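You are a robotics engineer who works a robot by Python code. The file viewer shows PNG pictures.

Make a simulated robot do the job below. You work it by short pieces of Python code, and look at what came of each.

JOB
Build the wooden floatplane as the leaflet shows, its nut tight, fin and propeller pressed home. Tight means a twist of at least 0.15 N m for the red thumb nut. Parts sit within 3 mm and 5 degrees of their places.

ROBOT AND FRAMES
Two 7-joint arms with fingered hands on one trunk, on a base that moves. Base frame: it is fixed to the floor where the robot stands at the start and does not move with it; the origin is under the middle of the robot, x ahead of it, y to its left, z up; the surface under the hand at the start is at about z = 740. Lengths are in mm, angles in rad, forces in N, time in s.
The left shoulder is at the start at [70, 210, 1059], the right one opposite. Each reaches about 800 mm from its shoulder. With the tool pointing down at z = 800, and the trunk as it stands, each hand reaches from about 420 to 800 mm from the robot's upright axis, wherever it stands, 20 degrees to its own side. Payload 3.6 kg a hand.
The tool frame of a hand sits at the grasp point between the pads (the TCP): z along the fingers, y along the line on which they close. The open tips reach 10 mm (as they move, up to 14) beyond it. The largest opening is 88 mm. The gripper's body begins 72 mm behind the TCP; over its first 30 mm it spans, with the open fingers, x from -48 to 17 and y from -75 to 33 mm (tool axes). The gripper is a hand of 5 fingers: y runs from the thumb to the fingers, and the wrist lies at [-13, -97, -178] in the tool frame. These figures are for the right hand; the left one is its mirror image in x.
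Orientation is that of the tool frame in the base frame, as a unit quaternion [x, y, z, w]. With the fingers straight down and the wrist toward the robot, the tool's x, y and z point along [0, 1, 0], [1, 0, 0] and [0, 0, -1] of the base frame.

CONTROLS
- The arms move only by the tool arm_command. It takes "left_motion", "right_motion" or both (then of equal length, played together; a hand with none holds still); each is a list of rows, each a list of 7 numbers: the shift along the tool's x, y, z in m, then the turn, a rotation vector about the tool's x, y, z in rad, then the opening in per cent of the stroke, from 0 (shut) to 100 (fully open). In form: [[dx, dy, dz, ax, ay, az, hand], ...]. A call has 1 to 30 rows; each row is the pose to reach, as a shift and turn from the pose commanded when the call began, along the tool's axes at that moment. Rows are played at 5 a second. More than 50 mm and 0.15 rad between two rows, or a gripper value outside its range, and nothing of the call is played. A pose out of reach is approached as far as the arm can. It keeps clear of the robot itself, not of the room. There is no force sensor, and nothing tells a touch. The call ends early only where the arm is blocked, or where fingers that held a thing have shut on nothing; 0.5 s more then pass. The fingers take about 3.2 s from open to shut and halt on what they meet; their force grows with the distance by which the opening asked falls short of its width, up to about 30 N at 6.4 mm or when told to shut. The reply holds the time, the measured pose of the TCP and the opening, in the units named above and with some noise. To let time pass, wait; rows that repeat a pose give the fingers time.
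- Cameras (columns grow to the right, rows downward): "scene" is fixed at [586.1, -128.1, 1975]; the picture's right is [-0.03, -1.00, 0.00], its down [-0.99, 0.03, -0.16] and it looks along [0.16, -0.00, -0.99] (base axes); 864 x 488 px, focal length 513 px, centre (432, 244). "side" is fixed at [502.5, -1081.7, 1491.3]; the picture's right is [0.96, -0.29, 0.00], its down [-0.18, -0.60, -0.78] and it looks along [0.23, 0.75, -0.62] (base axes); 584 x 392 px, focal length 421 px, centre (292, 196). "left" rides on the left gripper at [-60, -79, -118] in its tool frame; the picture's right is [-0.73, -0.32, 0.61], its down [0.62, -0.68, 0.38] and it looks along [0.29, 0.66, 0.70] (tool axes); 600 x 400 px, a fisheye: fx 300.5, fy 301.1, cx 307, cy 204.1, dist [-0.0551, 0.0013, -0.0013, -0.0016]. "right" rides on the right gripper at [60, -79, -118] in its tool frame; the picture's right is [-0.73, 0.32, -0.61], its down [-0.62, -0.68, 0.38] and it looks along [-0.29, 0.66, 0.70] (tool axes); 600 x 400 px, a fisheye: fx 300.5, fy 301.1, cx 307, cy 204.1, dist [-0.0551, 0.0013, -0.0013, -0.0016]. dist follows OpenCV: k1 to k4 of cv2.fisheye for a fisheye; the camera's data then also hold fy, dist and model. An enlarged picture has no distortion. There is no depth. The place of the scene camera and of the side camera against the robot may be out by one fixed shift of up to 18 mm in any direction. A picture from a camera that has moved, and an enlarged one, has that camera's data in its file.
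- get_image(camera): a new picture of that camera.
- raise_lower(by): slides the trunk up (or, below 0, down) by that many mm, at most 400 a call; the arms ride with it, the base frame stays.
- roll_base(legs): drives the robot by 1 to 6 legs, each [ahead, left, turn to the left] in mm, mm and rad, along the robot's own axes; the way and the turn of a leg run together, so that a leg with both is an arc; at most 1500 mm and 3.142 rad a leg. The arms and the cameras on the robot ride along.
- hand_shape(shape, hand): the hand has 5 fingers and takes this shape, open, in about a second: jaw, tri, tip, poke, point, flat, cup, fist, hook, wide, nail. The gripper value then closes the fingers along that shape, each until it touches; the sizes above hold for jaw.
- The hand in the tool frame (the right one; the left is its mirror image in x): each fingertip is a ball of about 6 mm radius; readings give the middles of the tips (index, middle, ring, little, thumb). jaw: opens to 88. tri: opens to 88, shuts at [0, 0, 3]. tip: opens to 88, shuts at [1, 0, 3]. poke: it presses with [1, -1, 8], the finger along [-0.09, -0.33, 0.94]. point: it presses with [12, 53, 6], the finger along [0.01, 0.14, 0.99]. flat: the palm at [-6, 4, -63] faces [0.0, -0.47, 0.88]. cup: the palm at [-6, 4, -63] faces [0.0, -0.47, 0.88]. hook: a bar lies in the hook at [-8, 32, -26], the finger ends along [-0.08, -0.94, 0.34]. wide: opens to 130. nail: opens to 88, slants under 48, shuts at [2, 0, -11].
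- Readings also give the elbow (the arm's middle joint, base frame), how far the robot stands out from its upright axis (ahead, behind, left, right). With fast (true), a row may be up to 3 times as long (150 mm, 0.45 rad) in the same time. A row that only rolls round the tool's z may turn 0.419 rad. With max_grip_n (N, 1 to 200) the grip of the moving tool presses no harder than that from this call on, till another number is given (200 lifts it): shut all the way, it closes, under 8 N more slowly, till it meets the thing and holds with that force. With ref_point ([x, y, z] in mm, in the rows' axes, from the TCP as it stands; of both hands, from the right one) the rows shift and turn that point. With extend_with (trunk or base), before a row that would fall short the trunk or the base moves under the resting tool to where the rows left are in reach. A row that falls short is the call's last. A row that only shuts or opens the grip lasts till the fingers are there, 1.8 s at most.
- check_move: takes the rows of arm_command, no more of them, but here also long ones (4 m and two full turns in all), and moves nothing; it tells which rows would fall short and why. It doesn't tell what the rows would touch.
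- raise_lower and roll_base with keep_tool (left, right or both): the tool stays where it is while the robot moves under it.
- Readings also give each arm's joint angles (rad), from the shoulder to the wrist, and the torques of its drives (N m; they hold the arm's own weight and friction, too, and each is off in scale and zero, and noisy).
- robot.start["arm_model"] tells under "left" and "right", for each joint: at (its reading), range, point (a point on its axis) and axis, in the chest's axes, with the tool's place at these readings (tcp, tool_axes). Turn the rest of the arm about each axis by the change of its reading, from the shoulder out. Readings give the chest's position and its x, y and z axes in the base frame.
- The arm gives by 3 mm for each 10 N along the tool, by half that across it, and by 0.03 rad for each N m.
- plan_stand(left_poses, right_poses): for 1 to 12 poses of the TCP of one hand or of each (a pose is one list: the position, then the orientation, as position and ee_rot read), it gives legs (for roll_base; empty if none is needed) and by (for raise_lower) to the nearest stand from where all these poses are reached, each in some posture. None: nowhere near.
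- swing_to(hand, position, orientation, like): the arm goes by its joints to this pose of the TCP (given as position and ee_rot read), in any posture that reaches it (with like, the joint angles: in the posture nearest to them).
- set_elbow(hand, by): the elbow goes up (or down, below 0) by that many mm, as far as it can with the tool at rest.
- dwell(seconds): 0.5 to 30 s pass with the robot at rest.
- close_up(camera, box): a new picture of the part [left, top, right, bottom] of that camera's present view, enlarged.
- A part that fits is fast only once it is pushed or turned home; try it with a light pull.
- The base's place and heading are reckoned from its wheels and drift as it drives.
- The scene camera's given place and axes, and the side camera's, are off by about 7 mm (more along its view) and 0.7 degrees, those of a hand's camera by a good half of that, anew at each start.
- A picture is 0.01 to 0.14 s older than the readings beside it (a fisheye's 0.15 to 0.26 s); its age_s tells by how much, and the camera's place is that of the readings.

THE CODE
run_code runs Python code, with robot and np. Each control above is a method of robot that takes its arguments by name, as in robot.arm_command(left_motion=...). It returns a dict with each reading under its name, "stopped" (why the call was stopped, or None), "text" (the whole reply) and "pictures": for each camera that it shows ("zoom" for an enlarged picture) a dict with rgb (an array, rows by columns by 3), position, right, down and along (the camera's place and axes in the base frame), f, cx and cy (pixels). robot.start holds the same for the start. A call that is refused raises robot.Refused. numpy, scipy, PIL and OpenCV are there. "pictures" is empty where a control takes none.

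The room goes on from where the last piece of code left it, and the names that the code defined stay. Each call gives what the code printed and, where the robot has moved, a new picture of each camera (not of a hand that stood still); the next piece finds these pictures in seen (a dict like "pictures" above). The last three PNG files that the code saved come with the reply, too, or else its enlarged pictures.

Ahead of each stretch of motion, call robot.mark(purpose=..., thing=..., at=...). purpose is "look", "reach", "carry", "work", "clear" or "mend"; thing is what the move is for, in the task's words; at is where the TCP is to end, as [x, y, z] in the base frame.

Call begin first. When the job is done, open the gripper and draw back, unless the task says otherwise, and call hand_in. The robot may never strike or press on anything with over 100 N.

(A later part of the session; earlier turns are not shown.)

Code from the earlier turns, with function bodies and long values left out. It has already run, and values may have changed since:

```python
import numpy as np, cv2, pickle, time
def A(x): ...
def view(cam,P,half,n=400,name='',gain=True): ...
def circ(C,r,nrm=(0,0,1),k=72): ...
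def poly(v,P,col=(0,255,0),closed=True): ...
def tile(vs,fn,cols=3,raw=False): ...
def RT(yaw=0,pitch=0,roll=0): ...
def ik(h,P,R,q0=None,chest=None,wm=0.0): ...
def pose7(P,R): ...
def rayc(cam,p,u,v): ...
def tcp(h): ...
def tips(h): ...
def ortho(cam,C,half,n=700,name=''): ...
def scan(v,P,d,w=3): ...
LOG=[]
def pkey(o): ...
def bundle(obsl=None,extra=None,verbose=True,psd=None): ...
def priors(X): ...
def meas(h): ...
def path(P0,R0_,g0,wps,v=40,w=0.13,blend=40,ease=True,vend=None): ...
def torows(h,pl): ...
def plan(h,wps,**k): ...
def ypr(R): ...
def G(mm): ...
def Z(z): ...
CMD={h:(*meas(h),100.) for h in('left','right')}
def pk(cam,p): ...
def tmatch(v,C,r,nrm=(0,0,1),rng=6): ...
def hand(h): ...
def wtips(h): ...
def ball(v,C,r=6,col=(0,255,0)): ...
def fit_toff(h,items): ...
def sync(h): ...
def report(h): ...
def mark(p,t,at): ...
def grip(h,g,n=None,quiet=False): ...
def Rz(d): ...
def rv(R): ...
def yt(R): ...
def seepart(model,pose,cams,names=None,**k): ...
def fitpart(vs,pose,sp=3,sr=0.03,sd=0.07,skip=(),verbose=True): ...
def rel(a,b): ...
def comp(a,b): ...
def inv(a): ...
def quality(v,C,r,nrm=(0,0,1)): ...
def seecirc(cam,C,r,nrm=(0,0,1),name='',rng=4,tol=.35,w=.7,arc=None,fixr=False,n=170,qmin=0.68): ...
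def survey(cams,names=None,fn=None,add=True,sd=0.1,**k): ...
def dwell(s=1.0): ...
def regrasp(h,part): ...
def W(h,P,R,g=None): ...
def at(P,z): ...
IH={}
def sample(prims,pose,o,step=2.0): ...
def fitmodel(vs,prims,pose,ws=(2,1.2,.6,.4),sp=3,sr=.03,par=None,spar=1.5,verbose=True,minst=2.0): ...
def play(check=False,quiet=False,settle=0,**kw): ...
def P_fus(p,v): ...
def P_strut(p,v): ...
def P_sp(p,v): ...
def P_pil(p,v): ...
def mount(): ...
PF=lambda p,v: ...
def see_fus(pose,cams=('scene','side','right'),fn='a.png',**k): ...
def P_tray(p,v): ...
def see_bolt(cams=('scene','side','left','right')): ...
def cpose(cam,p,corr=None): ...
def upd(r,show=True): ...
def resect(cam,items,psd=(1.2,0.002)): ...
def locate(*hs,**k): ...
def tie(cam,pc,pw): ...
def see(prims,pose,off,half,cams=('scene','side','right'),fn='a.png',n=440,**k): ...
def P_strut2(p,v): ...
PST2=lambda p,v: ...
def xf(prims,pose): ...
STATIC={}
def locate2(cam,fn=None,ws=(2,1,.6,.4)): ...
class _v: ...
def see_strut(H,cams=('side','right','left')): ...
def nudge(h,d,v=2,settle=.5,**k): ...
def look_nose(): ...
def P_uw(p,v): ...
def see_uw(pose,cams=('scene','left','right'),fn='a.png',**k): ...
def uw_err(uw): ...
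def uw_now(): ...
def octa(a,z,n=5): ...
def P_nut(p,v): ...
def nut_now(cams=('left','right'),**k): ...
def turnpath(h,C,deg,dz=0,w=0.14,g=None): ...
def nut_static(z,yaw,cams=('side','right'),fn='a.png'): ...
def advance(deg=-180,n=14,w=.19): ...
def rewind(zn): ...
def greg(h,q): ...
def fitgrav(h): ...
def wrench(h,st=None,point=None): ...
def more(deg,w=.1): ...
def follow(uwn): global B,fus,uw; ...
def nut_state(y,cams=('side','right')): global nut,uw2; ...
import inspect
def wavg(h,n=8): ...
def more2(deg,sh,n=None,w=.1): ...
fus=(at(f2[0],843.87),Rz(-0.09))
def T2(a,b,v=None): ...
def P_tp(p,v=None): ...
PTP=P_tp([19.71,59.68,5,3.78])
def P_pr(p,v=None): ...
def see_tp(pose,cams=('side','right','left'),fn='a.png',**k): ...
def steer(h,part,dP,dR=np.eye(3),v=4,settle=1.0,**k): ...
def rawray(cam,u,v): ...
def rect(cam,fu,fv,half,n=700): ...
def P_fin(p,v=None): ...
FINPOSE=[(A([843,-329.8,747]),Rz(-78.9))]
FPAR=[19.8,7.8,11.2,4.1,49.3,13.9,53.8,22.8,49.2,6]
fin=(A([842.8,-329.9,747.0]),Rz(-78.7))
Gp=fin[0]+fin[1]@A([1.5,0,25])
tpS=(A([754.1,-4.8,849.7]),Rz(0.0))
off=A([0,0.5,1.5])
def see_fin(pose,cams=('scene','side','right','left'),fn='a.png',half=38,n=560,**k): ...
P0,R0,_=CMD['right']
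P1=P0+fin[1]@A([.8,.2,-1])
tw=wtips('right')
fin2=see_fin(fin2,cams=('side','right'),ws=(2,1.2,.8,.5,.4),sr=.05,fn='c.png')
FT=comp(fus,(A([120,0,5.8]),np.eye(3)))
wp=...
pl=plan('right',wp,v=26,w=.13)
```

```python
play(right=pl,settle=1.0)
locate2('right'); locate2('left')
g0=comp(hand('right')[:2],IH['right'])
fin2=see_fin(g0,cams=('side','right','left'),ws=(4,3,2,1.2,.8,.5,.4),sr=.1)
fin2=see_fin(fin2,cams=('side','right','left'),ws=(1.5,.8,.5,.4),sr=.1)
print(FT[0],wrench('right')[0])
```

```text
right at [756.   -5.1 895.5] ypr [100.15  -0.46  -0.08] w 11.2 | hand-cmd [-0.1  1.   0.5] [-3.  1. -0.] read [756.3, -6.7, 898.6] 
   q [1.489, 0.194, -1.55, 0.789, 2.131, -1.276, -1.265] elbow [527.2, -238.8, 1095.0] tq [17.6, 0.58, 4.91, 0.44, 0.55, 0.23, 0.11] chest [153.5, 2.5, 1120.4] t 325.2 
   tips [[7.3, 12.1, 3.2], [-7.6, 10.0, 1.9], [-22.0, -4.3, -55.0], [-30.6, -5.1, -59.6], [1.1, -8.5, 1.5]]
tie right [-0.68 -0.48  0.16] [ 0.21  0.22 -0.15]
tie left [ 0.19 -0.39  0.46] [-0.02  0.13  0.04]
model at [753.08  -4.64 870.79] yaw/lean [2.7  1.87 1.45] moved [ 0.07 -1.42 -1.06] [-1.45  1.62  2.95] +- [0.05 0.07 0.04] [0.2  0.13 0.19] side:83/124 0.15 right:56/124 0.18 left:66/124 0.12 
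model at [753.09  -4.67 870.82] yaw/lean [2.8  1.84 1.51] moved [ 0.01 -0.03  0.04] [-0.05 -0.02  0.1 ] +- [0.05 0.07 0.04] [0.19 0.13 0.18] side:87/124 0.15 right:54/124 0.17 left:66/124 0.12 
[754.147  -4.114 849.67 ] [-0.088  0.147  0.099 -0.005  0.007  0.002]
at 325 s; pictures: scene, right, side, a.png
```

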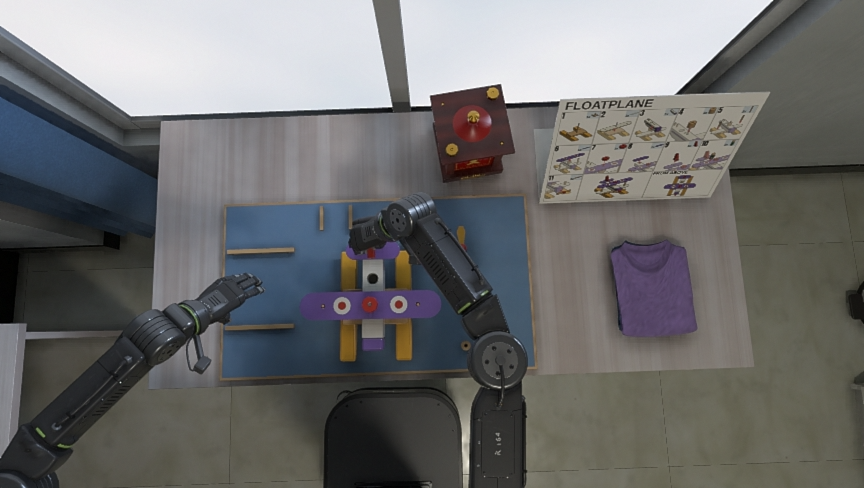

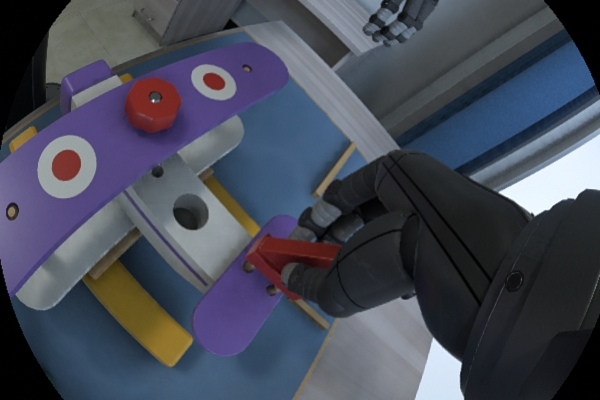

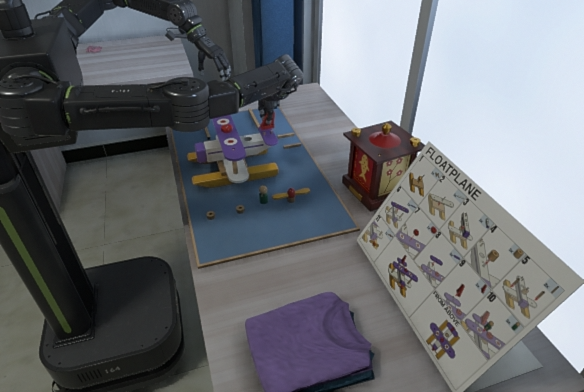

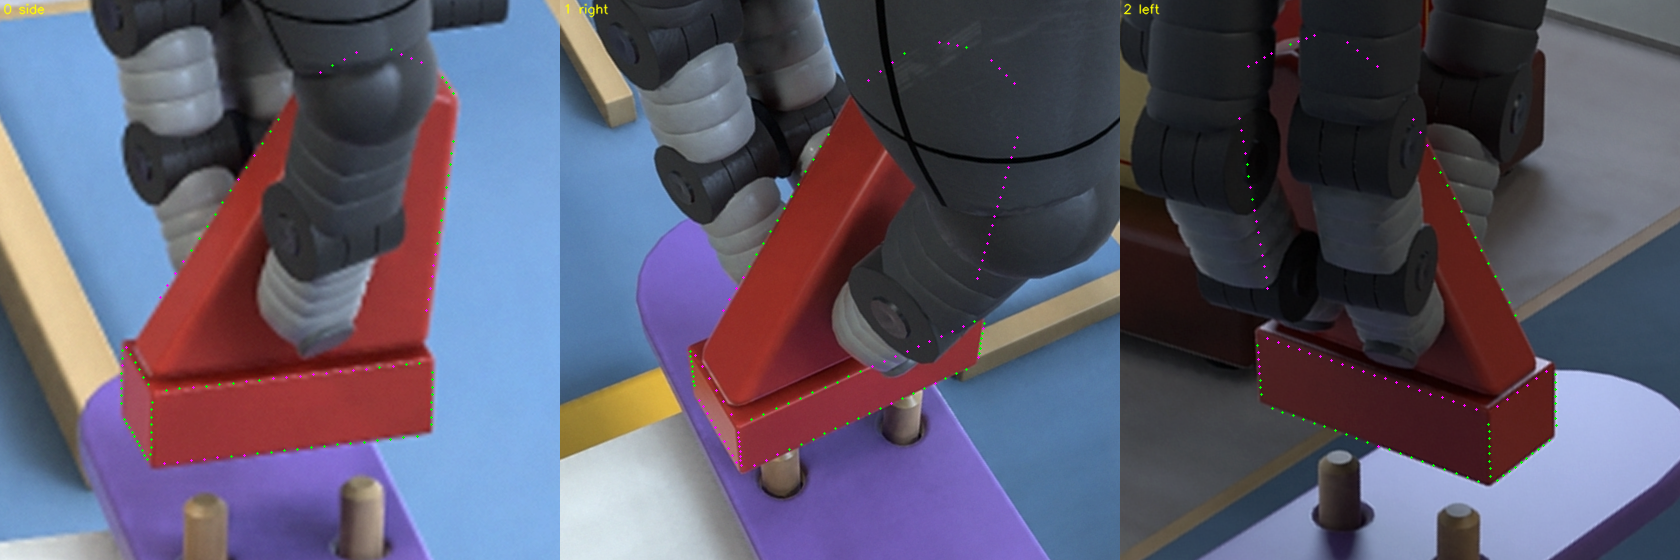

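```python
FINPOSE[0]=fin2
vs=[view(c,fin2[0]+[0,0,4],30,600) for c in('side','right','left','scene')]
o_=fitmodel(vs[:3],lambda p,v:P_fin(list(p)+FPAR[3:],v),fin2,par=[20,8,12],ws=(1.5,1,.6,.4),sr=.1)
FPAR[:3]=[20,8,12]
def fin_now(g0,cams=('side','right','left'),ws=(3,2,1.2,.8,.5,.4),pins=True,fn='a.png',half=30):
    FINPOSE[0]=g0
    vs=[view(c,g0[0]+[0,0,4],half,600) for c in cams]
    o=fitmodel(vs,lambda p,v:P_fin(FPAR,v),g0,ws=ws,sr=.1)
    if pins:
        PP=[('cyl',[s*11,0,1],[s*11,0,8],3,8) for s in(1,-1)]+[('line',A(p[1])+tpS[0]-FT[0],A(p[2])+tpS[0]-FT[0],p[3]) for p in PTP[2:4]]
        for v in vs:
            for s in(1,-1):
                for z in(0,8.4): poly(v,circ(FT[0]+[s*11,0,z],3),col=(255,255,0))
    tile(vs,fn,3 if len(cams)==3 else 2); return o
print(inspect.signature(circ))
fin2=fin_now(o_[0],cams=('side','right','left','scene'),ws=(1.2,.8,.5,.4))
```

```text
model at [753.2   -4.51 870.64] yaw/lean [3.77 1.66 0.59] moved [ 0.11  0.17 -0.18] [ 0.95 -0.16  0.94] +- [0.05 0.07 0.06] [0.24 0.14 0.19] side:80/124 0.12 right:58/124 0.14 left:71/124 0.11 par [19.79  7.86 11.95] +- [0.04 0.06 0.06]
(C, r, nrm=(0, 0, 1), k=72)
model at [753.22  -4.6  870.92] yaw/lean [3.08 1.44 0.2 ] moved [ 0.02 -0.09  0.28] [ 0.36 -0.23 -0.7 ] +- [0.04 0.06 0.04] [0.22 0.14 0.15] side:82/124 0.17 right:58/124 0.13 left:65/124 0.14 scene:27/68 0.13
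at 325 s; pictures: a.png
```

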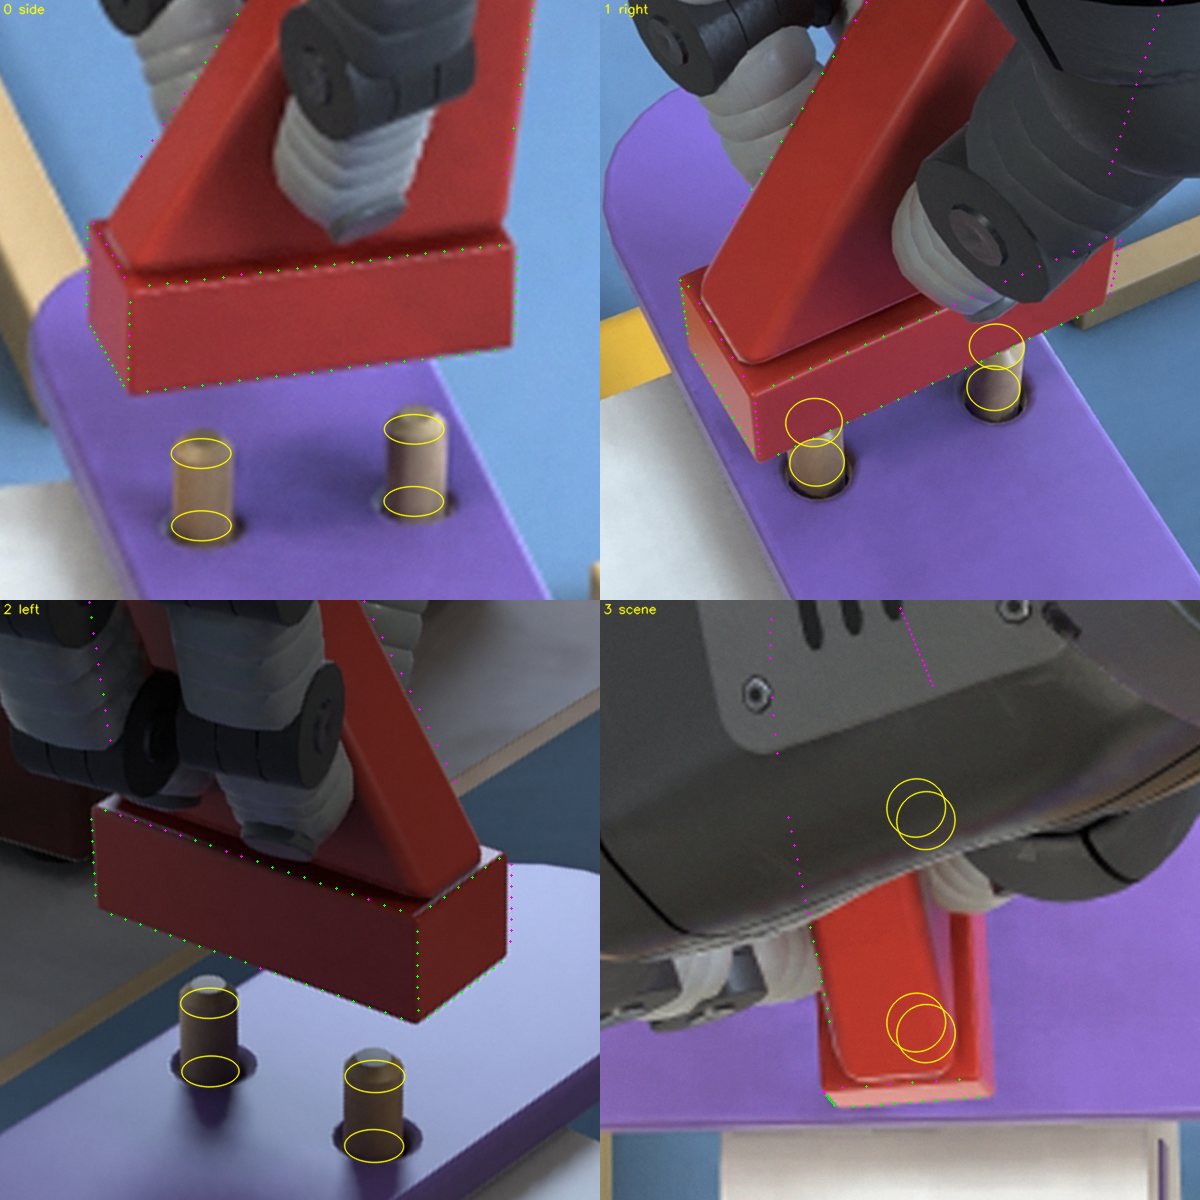

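```python
FPAR[:3]=[19.8,7.85,11.95]
FT=(FT[0]+[.1,0,0],FT[1])
fin2=fin_now(o_[0],cams=('side','right','left','scene'),ws=(1.2,.8,.5,.4))
steer('right',fin2,[.8,.3,861.6-fin2[0][2]],FT[1]@fin2[1].T,v=3.5)
locate2('right'); locate2('left')
fin2=fin_now((at(FT[0],861.4),FT[1]),cams=('side','right','left','scene'))
print(FT[0],wrench('right')[0])
```

```text
model at [753.17  -4.51 870.65] yaw/lean [3.8  1.93 0.59] moved [-0.03 -0.01  0.01] [0.   0.27 0.02] +- [0.04 0.06 0.04] [0.2  0.15 0.18] side:83/124 0.13 right:58/124 0.13 left:73/124 0.13 scene:26/68 0.19 
right at [755.1  -6.1 885.5] ypr [96.49 -0.99 -1.92] w 11.2 | hand-cmd [-0.8  0.  -0.4] [5. 6. 3.] read [755.8, -5.2, 888.5] 
   q [1.468, 0.257, -1.555, 0.909, 2.093, -1.166, -1.187] elbow [521.1, -257.0, 1089.1] tq [17.46, 0.75, 5.5, 0.48, 0.5, 0.3, 0.11] chest [153.4, 2.5, 1120.4] t 327.3 
   tips [[7.3, 12.1, 3.2], [-8.3, 10.5, 3.1], [-22.0, -4.3, -55.0], [-30.6, -5.1, -59.6], [1.1, -8.5, 1.5]]
tie right [-0.47  0.13  0.32] [-0.05  0.05 -0.15]
tie left [ 0.33 -0.39  0.49] [-0.02  0.14  0.04]
model at [753.84  -4.94 860.36] yaw/lean [ 0.61  0.41 -0.33] moved [-0.4  -0.82 -1.04] [0.33 0.41 0.65] +- [0.04 0.06 0.04] [0.18 0.15 0.14] side:83/124 0.15 right:69/124 0.17 left:70/124 0.13 scene:30/68 0.15 
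[754.247  -4.114 849.67 ] [-0.002 -0.018  0.372 -0.015 -0.005 -0.003]
at 327 s; pictures: scene, right, side, a.png
```

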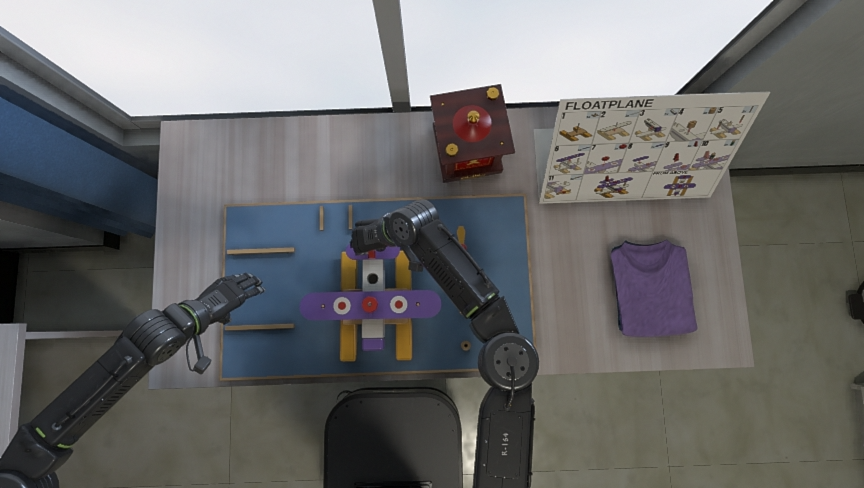

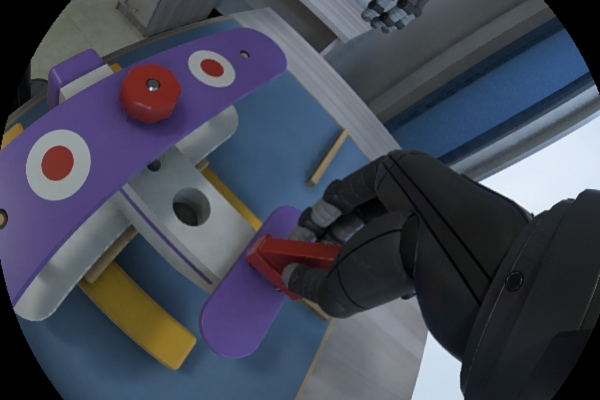

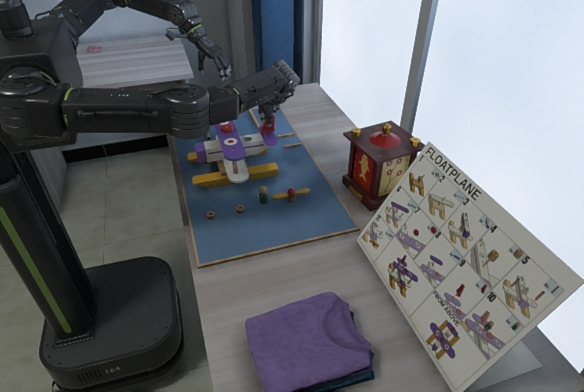

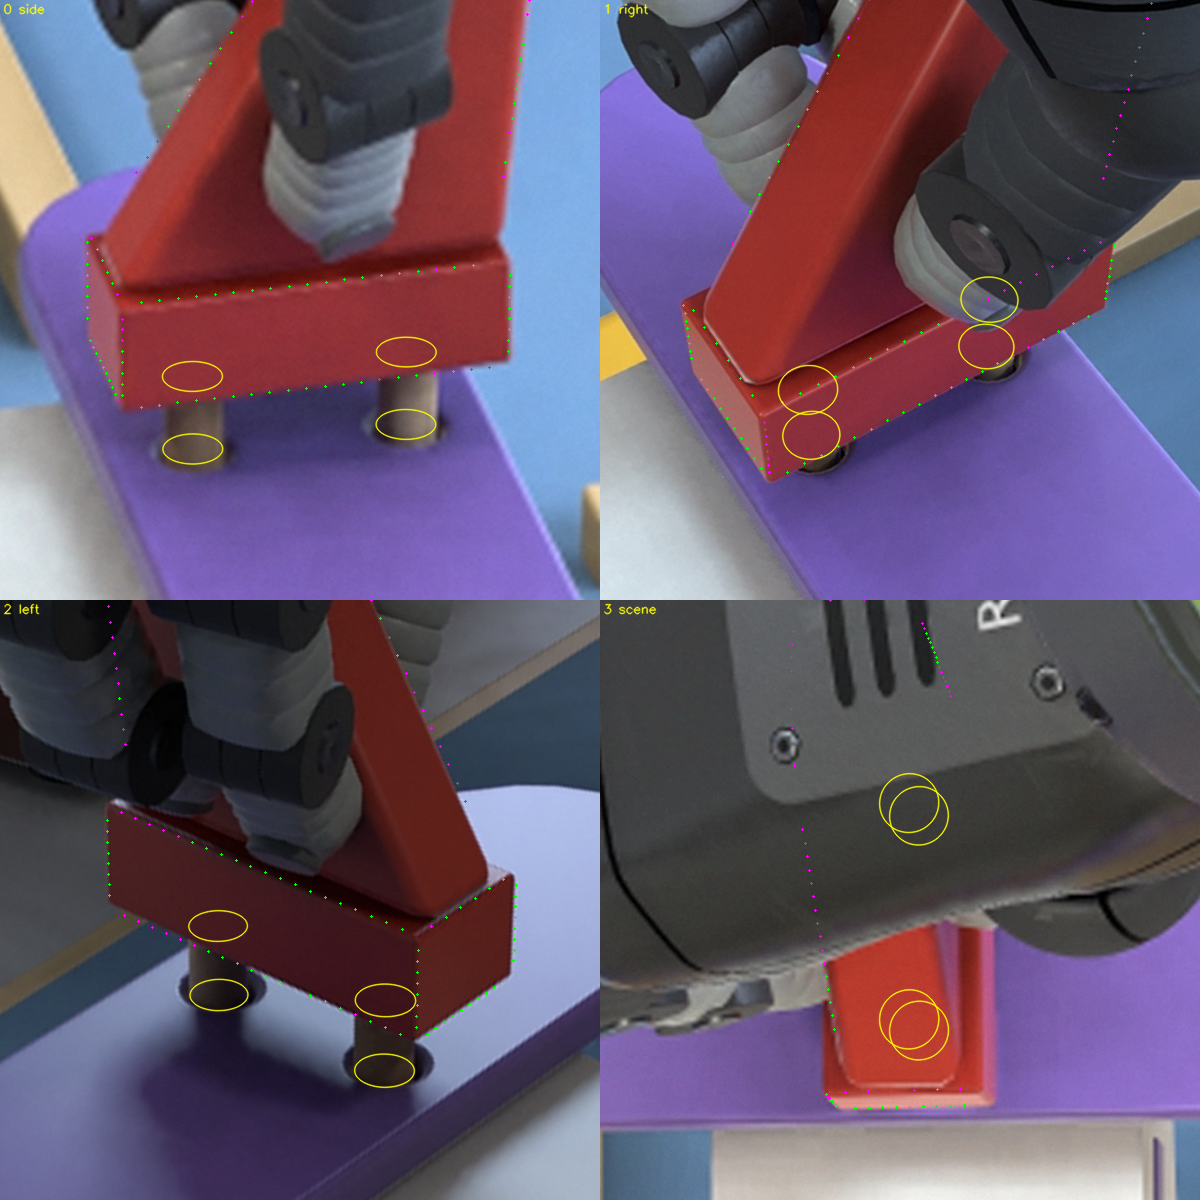

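```python
P0,R0,g=CMD['right']
play(right=[(P0+[.3,.55,-.3],R0,g),(P0+[.3,.55,-1.3],R0,g),(P0+[.3,.55,-2.4],R0,g),(P0+[.3,.55,-3.5],R0,g)],settle=.5)
locate2('right'); locate2('left')
fin2=fin_now((at(FT[0],857.2),FT[1]),cams=('side','right','left','scene'))
print(FT[0],wrench('right',LOG[-2]['st'])[0],wrench('right')[0])
```

```text
right at [754.4  -4.7 882. ] ypr [96.49  3.04 -1.39] w 11.2 | hand-cmd [-1.9  0.9 -0.5] [4. 7. 3.] read [755.2, -4.7, 883.3] 
   q [1.461, 0.255, -1.555, 0.911, 2.089, -1.159, -1.187] elbow [523.9, -258.0, 1089.0] tq [17.18, 0.75, 5.4, 0.61, 0.54, 0.22, 0.11] chest [153.5, 2.5, 1120.4] t 328.9 
   tips [[7.3, 12.1, 3.2], [-8.3, 10.5, 3.1], [-22.0, -4.3, -55.0], [-30.6, -5.1, -59.6], [1.1, -8.5, 1.5]]
tie right [-0.7  -0.25 -0.09] [-0.03 -0.04 -0.18]
tie left [ 0.3  -0.43  0.53] [-0.01  0.15  0.04]
model at [753.52  -3.85 856.45] yaw/lean [ 0.78 -0.46 -0.14] moved [-0.73  0.26 -0.75] [ 0.14 -0.46  0.83] +- [0.04 0.06 0.04] [0.19 0.14 0.14] side:88/124 0.15 right:67/124 0.14 left:74/124 0.14 scene:26/68 0.13 
[754.247  -4.114 849.67 ] [-0.409  0.031 -0.571  0.071 -0.077 -0.043] [-0.445 -0.081  0.122  0.017 -0.006  0.008]
at 329 s; pictures: scene, right, side, a.png
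```

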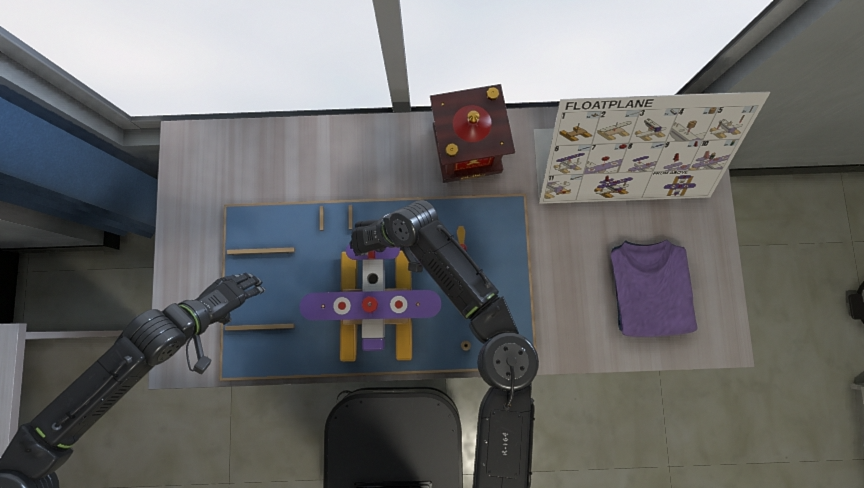

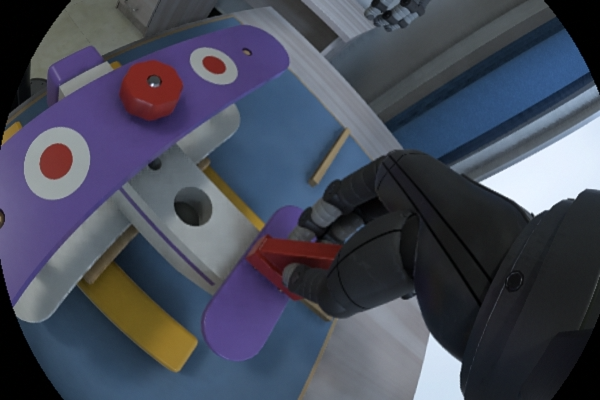

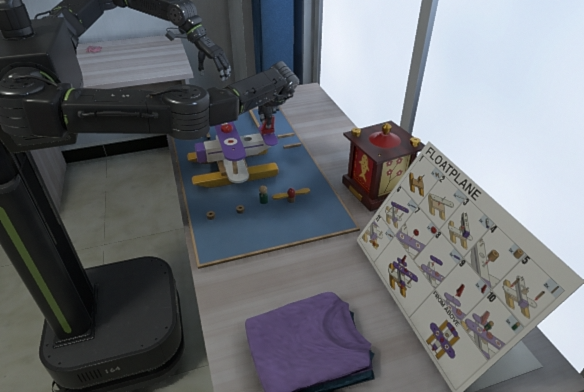

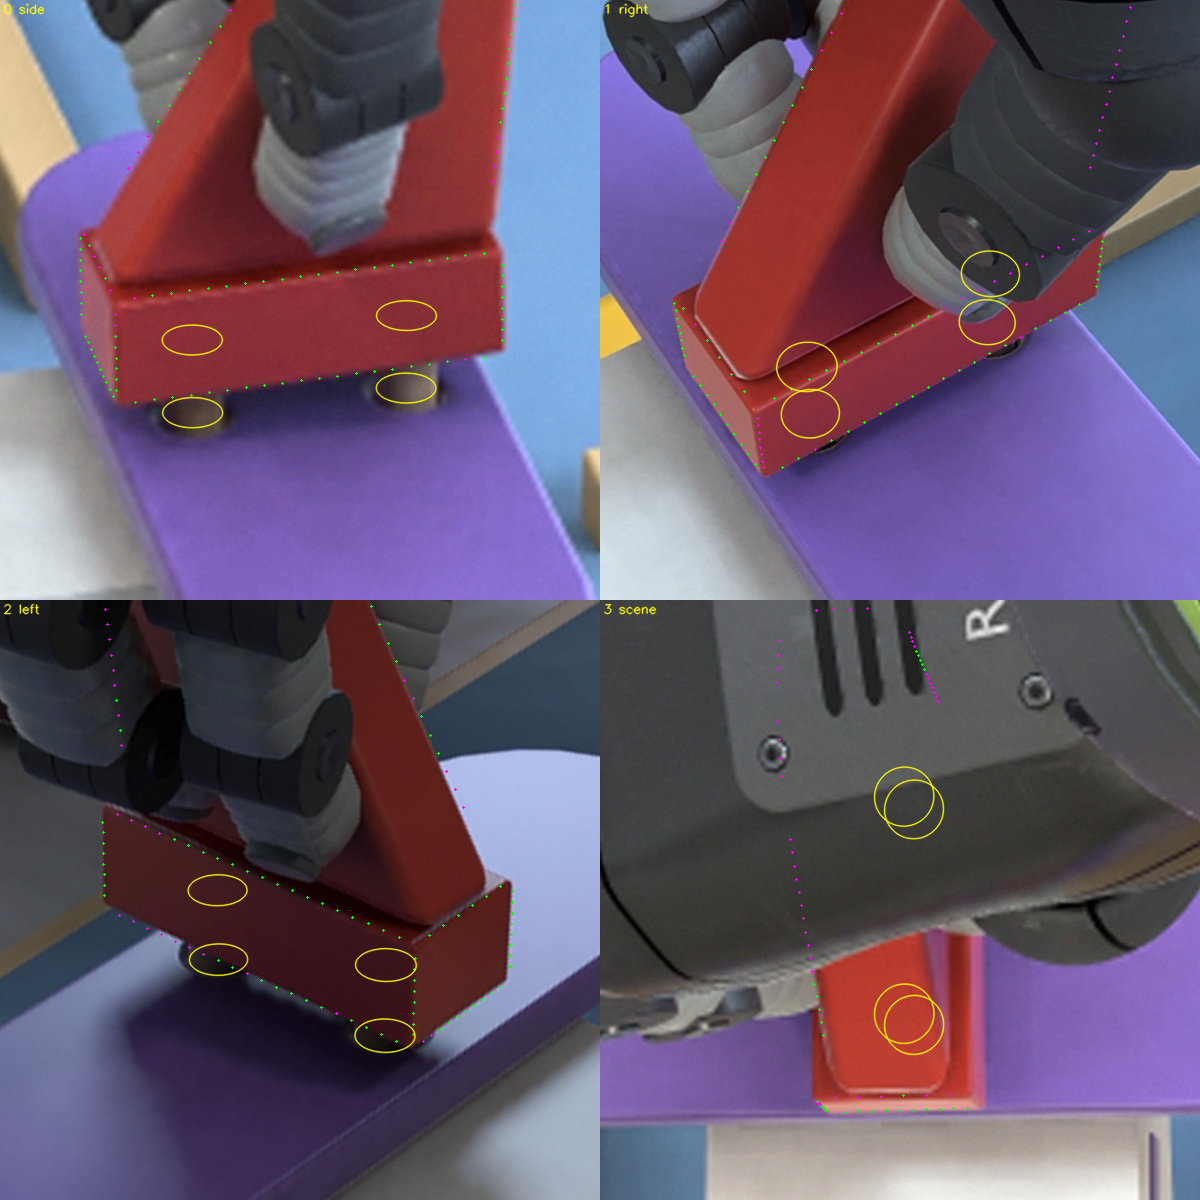

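```python
mark('work','fin',W('right',FT[0],FT[1])[0])
nudge('right',[.3,0,-7.5],v=1.5,settle=.5,max_grip_n=30)
def fin_chk(z):
    global fin2
    locate2('right'); locate2('left')
    fin2=fin_now((at(FT[0],z),FT[1]),cams=('side','right','left','scene'),pins=False)
    print('F',wrench('right',LOG[-2]['st'])[0],wrench('right')[0],'cmd z',CMD['right'][0][2].round(1),'hand z',hand('right')[0][2].round(1))
fin_chk(851)
```

```text
right at [755.6  -6.  874.8] ypr [96.6   3.02 -1.47] w 10.6 | hand-cmd [-1.  -0.4 -0.1] [6. 7. 5.] read [754.2, -6.5, 878.0] 
   q [1.447, 0.25, -1.552, 0.899, 2.084, -1.155, -1.201] elbow [522.4, -260.5, 1084.0] tq [15.11, -0.25, 4.64, 0.53, 0.56, 0.15, 0.14] chest [153.2, 2.2, 1120.5] t 331.2 
   tips [[1.6, 12.6, 2.7], [-7.9, 10.2, 2.4], [-22.0, -4.3, -55.0], [-30.6, -5.1, -59.6], [0.5, -7.0, 1.0]]
tie right [-1.17  0.64  0.14] [ 0.01  0.03 -0.25]
tie left [ 0.36 -0.34  0.49] [-0.01  0.14  0.04]
model at [753.9   -3.93 850.18] yaw/lean [-1.07  0.52  0.06] moved [-0.35  0.18 -0.82] [-0.07  0.52 -1.02] +- [0.03 0.06 0.04] [0.2  0.14 0.14] side:78/124 0.15 right:74/124 0.15 left:76/124 0.15 scene:30/68 0.15 
F [-1.862  0.68  -3.475  0.034  0.092  0.115] [-0.366  1.113 -3.053  0.09   0.121  0.041] cmd z 874.9 hand z 874.9
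at 331 s; pictures: scene, right, side, a.png
```

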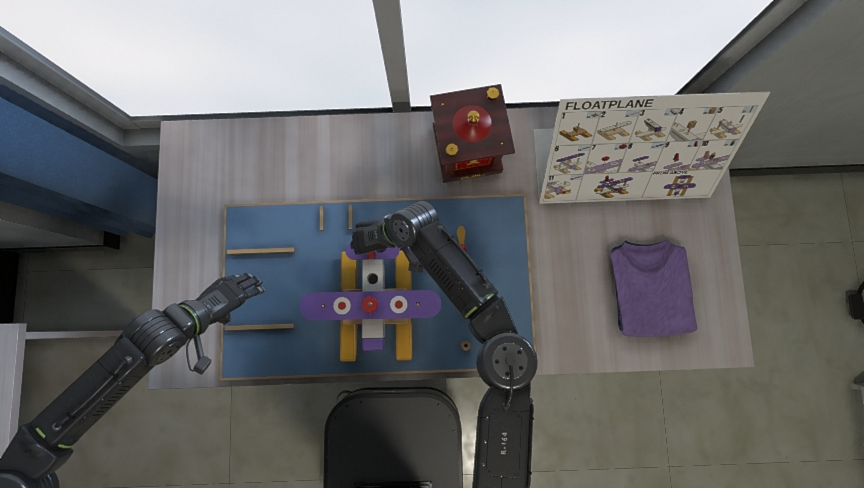

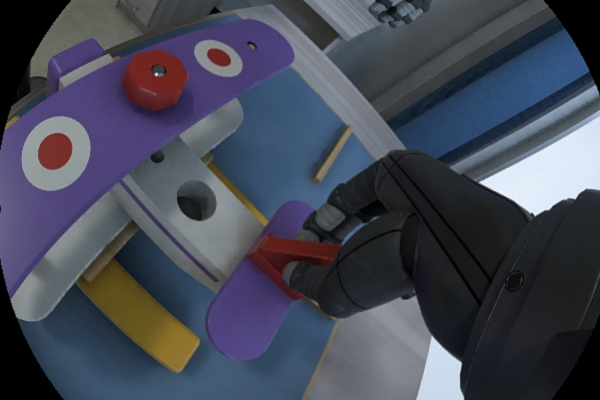

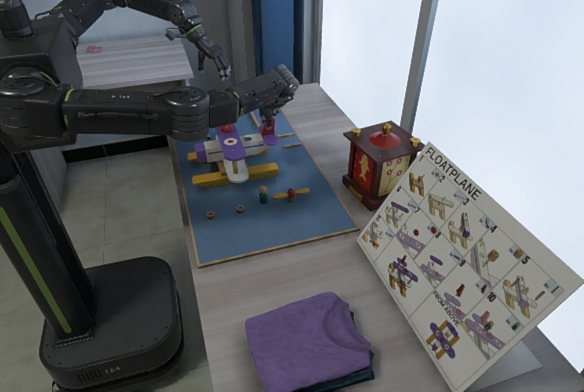

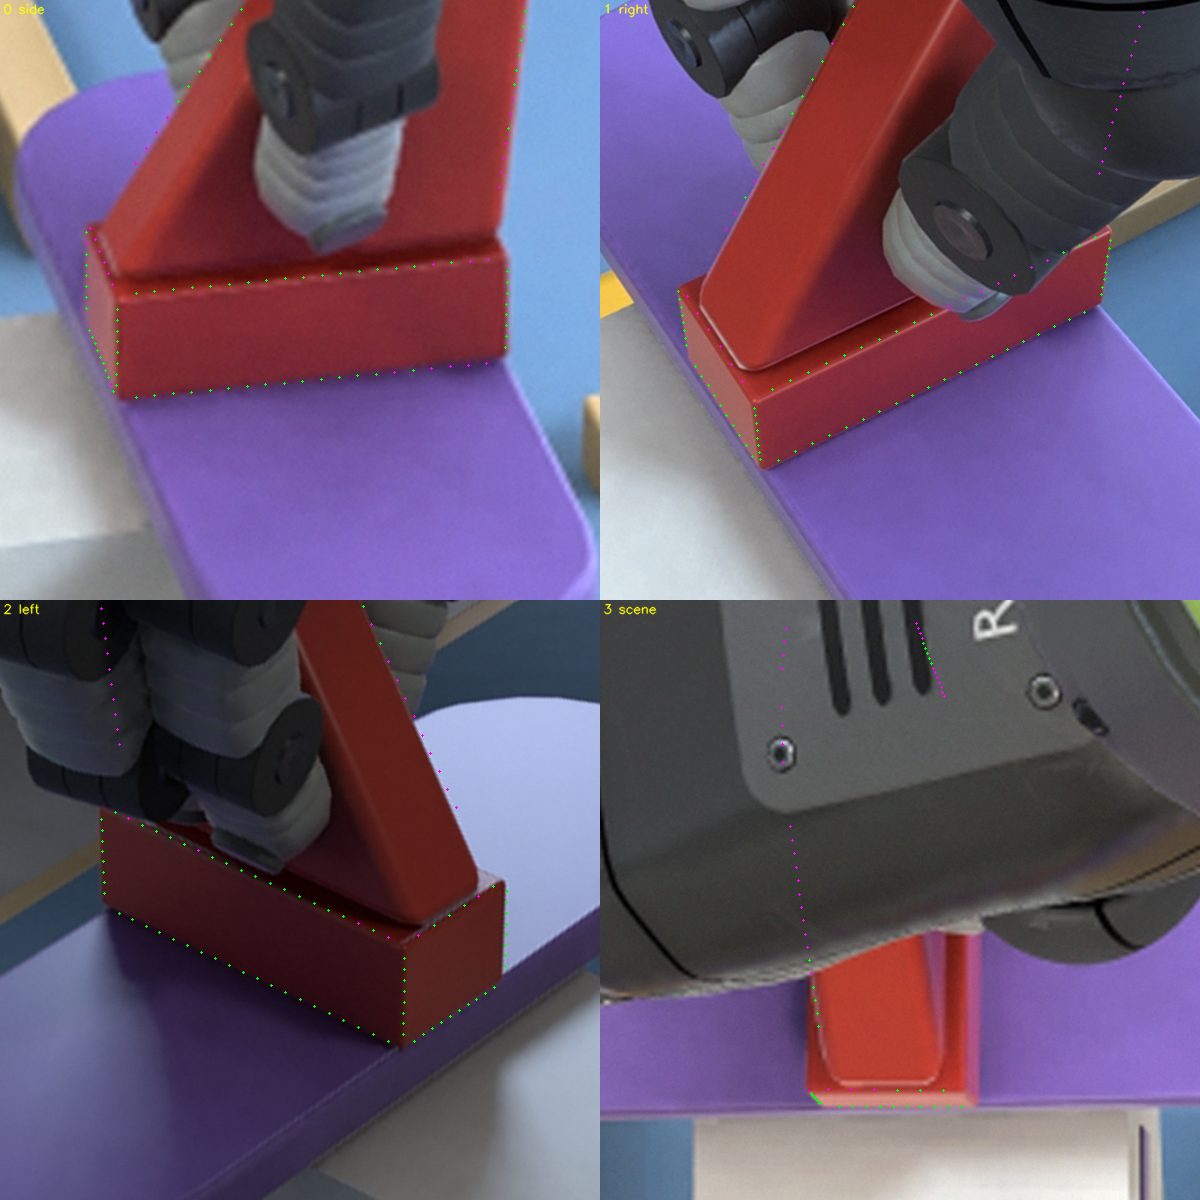

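```python
nudge('right',[0,0,-6],v=1.5,settle=.5)
fin_chk(850)
f2=see_fus(fus,cams=('scene','side'),fn='b.png')
```

```text
right at [754.4  -5.  874.2] ypr [96.48  3.03 -1.7 ] w 10.5 | hand-cmd [-2.1  0.6  5.2] [8. 4. 2.] read [755.2, -5.0, 875.7] 
   q [1.443, 0.248, -1.548, 0.894, 2.082, -1.154, -1.206] elbow [522.4, -256.6, 1079.9] tq [10.86, 0.37, 1.31, 1.26, -0.18, -0.4, 0.17] chest [152.8, 0.9, 1118.5] t 332.6 
   tips [[1.6, 12.6, 2.7], [-6.4, 9.8, 2.4], [-22.0, -4.3, -55.0], [-30.6, -5.1, -59.6], [1.3, -7.1, 1.5]]
tie right [ 0.26 -0.57 -0.05] [ 0.11  0.09 -0.22]
tie left [ 1.1  -1.59 -0.44] [-0.    0.1  -0.02]
model at [753.88  -3.68 850.1 ] yaw/lean [-1.48  1.2   0.78] moved [-0.37  0.43  0.1 ] [-0.8   1.19 -1.42] +- [0.04 0.07 0.04] [0.22 0.14 0.15] side:72/124 0.14 right:52/124 0.13 left:73/124 0.13 scene:27/68 0.14 
F [ -0.626   1.737 -10.453  -0.034   0.059   0.021] [ -3.022   0.92  -11.272  -0.038  -0.104  -0.126] cmd z 868.9 hand z 874.2
model at [633.99  -3.98 843.84] yaw/lean [ 0.34  0.1  -0.15] moved [-0.16  0.03 -0.03] [0.15 0.1  0.39] +- [0.03 0.04 0.04] [0.1  0.04 0.04] scene:34/320 0.10 side:39/340 0.06 scene:60/320 0.06 side:62/340 0.11
at 333 s; pictures: scene, side, a.png, b.png
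```

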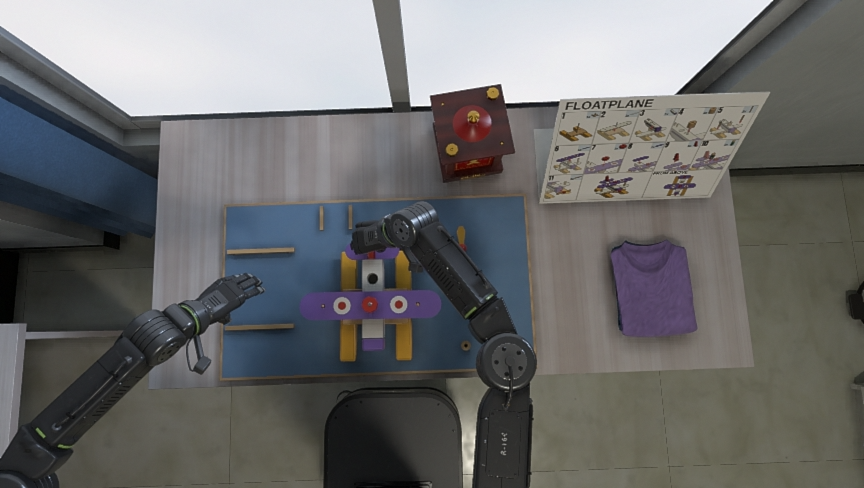

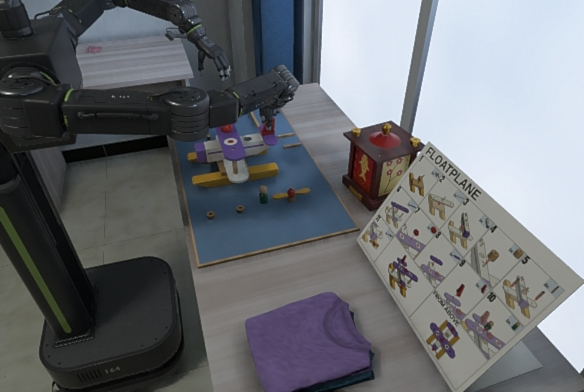

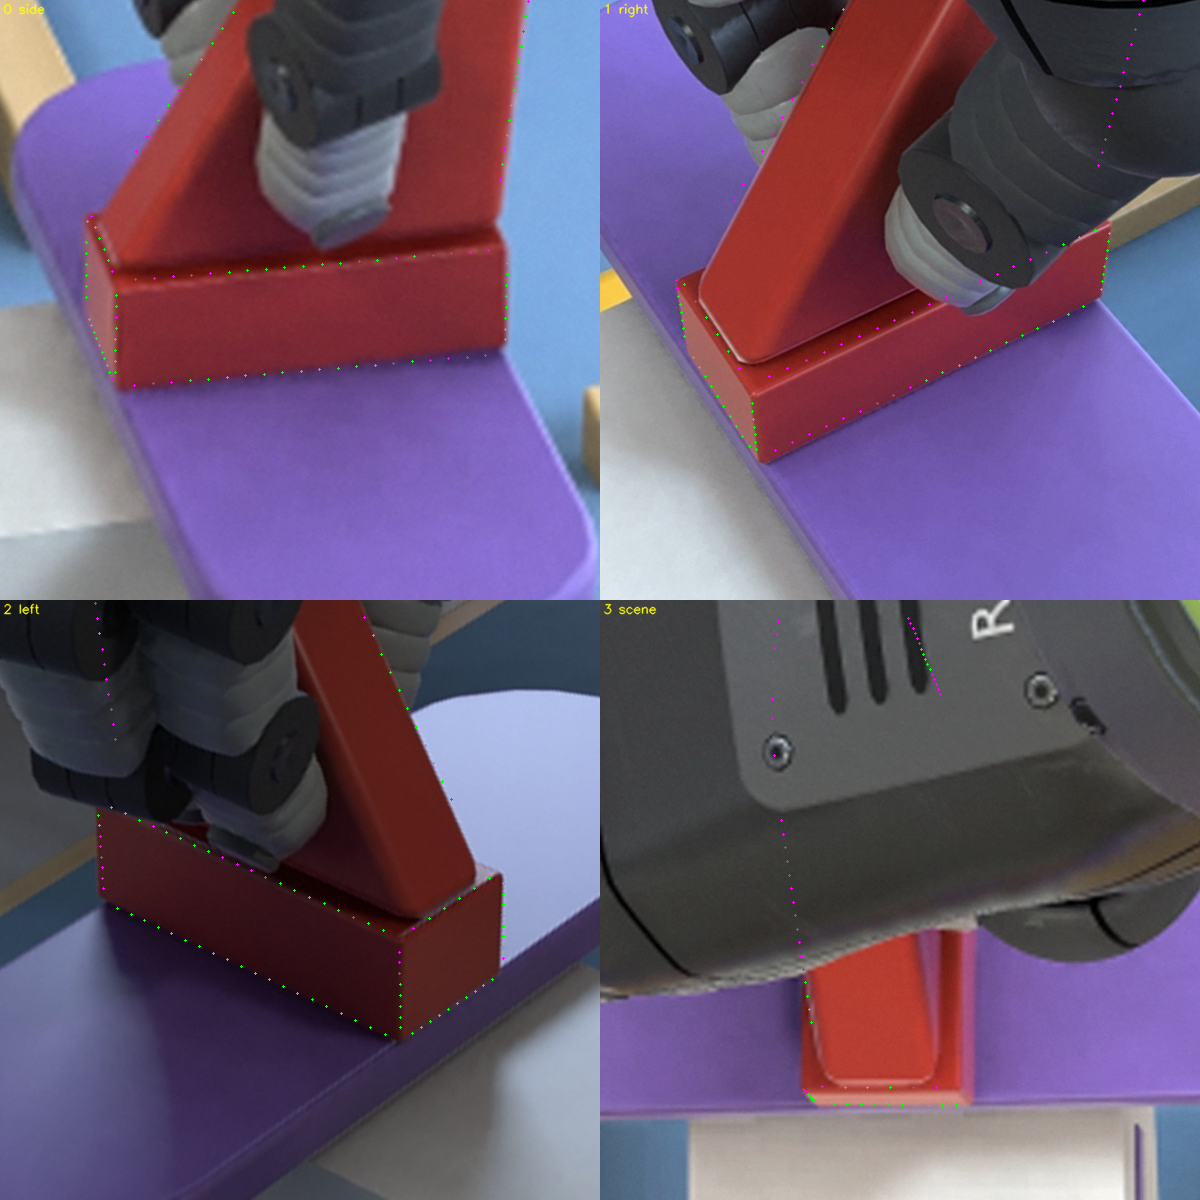

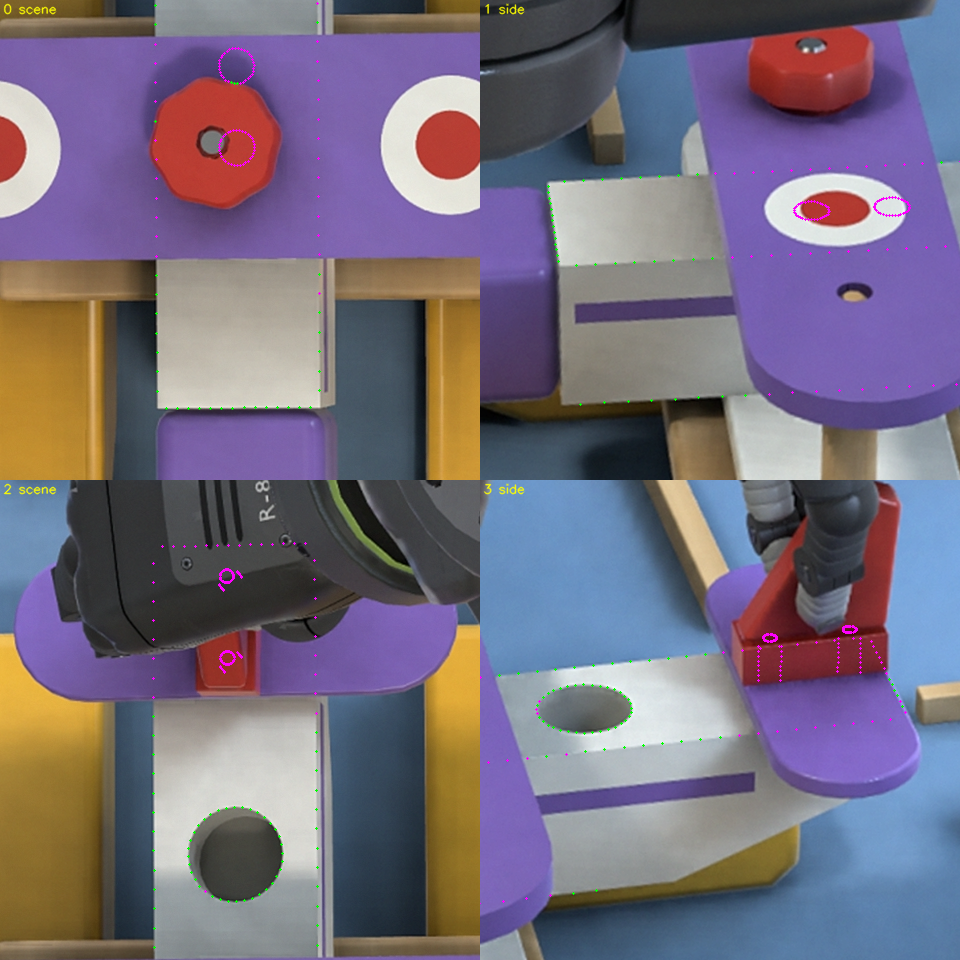

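```python
nudge('right',[.8,-.4,-7],v=1.8,settle=.5)
fin_chk(850)
f2=see_fus(fus,cams=('scene','side'),fn='b.png')
```

```text
right at [754.4  -5.3 872.3] ypr [96.57  3.42 -1.92] w 11.5 | hand-cmd [-3.   0.7 10.3] [ 8. -2.  4.] read [754.6, -5.5, 875.3] 
   q [1.436, 0.243, -1.545, 0.88, 2.079, -1.154, -1.216] elbow [522.4, -253.2, 1079.4] tq [4.02, 1.07, -2.9, 0.04, -1.69, -0.32, 0.07] chest [150.1, 1.6, 1119.7] t 334.2 
   tips [[0.4, 10.6, 2.0], [-7.8, 10.0, 1.8], [-22.0, -4.3, -55.0], [-30.6, -5.1, -59.6], [0.2, -6.8, 0.4]]
tie right [-0.16 -0.45  0.26] [ 0.16  0.18 -0.27]
tie left [ 1.26 -0.31  0.02] [-0.04  0.08 -0.03]
model at [753.83  -3.92 850.24] yaw/lean [-1.54  1.48  0.99] moved [-0.42  0.19  0.24] [-1.01  1.46 -1.47] +- [0.04 0.07 0.04] [0.25 0.16 0.14] side:77/124 0.16 right:49/124 0.10 left:63/124 0.13 scene:19/68 0.13 
F [ -0.103   0.785 -24.216   0.017   0.089  -0.05 ] [ -0.114   1.164 -24.986  -0.08   -0.076  -0.199] cmd z 861.9 hand z 872.6
model at [633.91  -3.98 843.86] yaw/lean [ 0.36  0.05 -0.15] moved [-0.24  0.03 -0.01] [0.15 0.05 0.41] +- [0.03 0.04 0.04] [0.1  0.04 0.04] scene:35/320 0.11 side:39/340 0.05 scene:64/320 0.07 side:64/340 0.10
at 334 s; pictures: scene, side, a.png, b.png
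```

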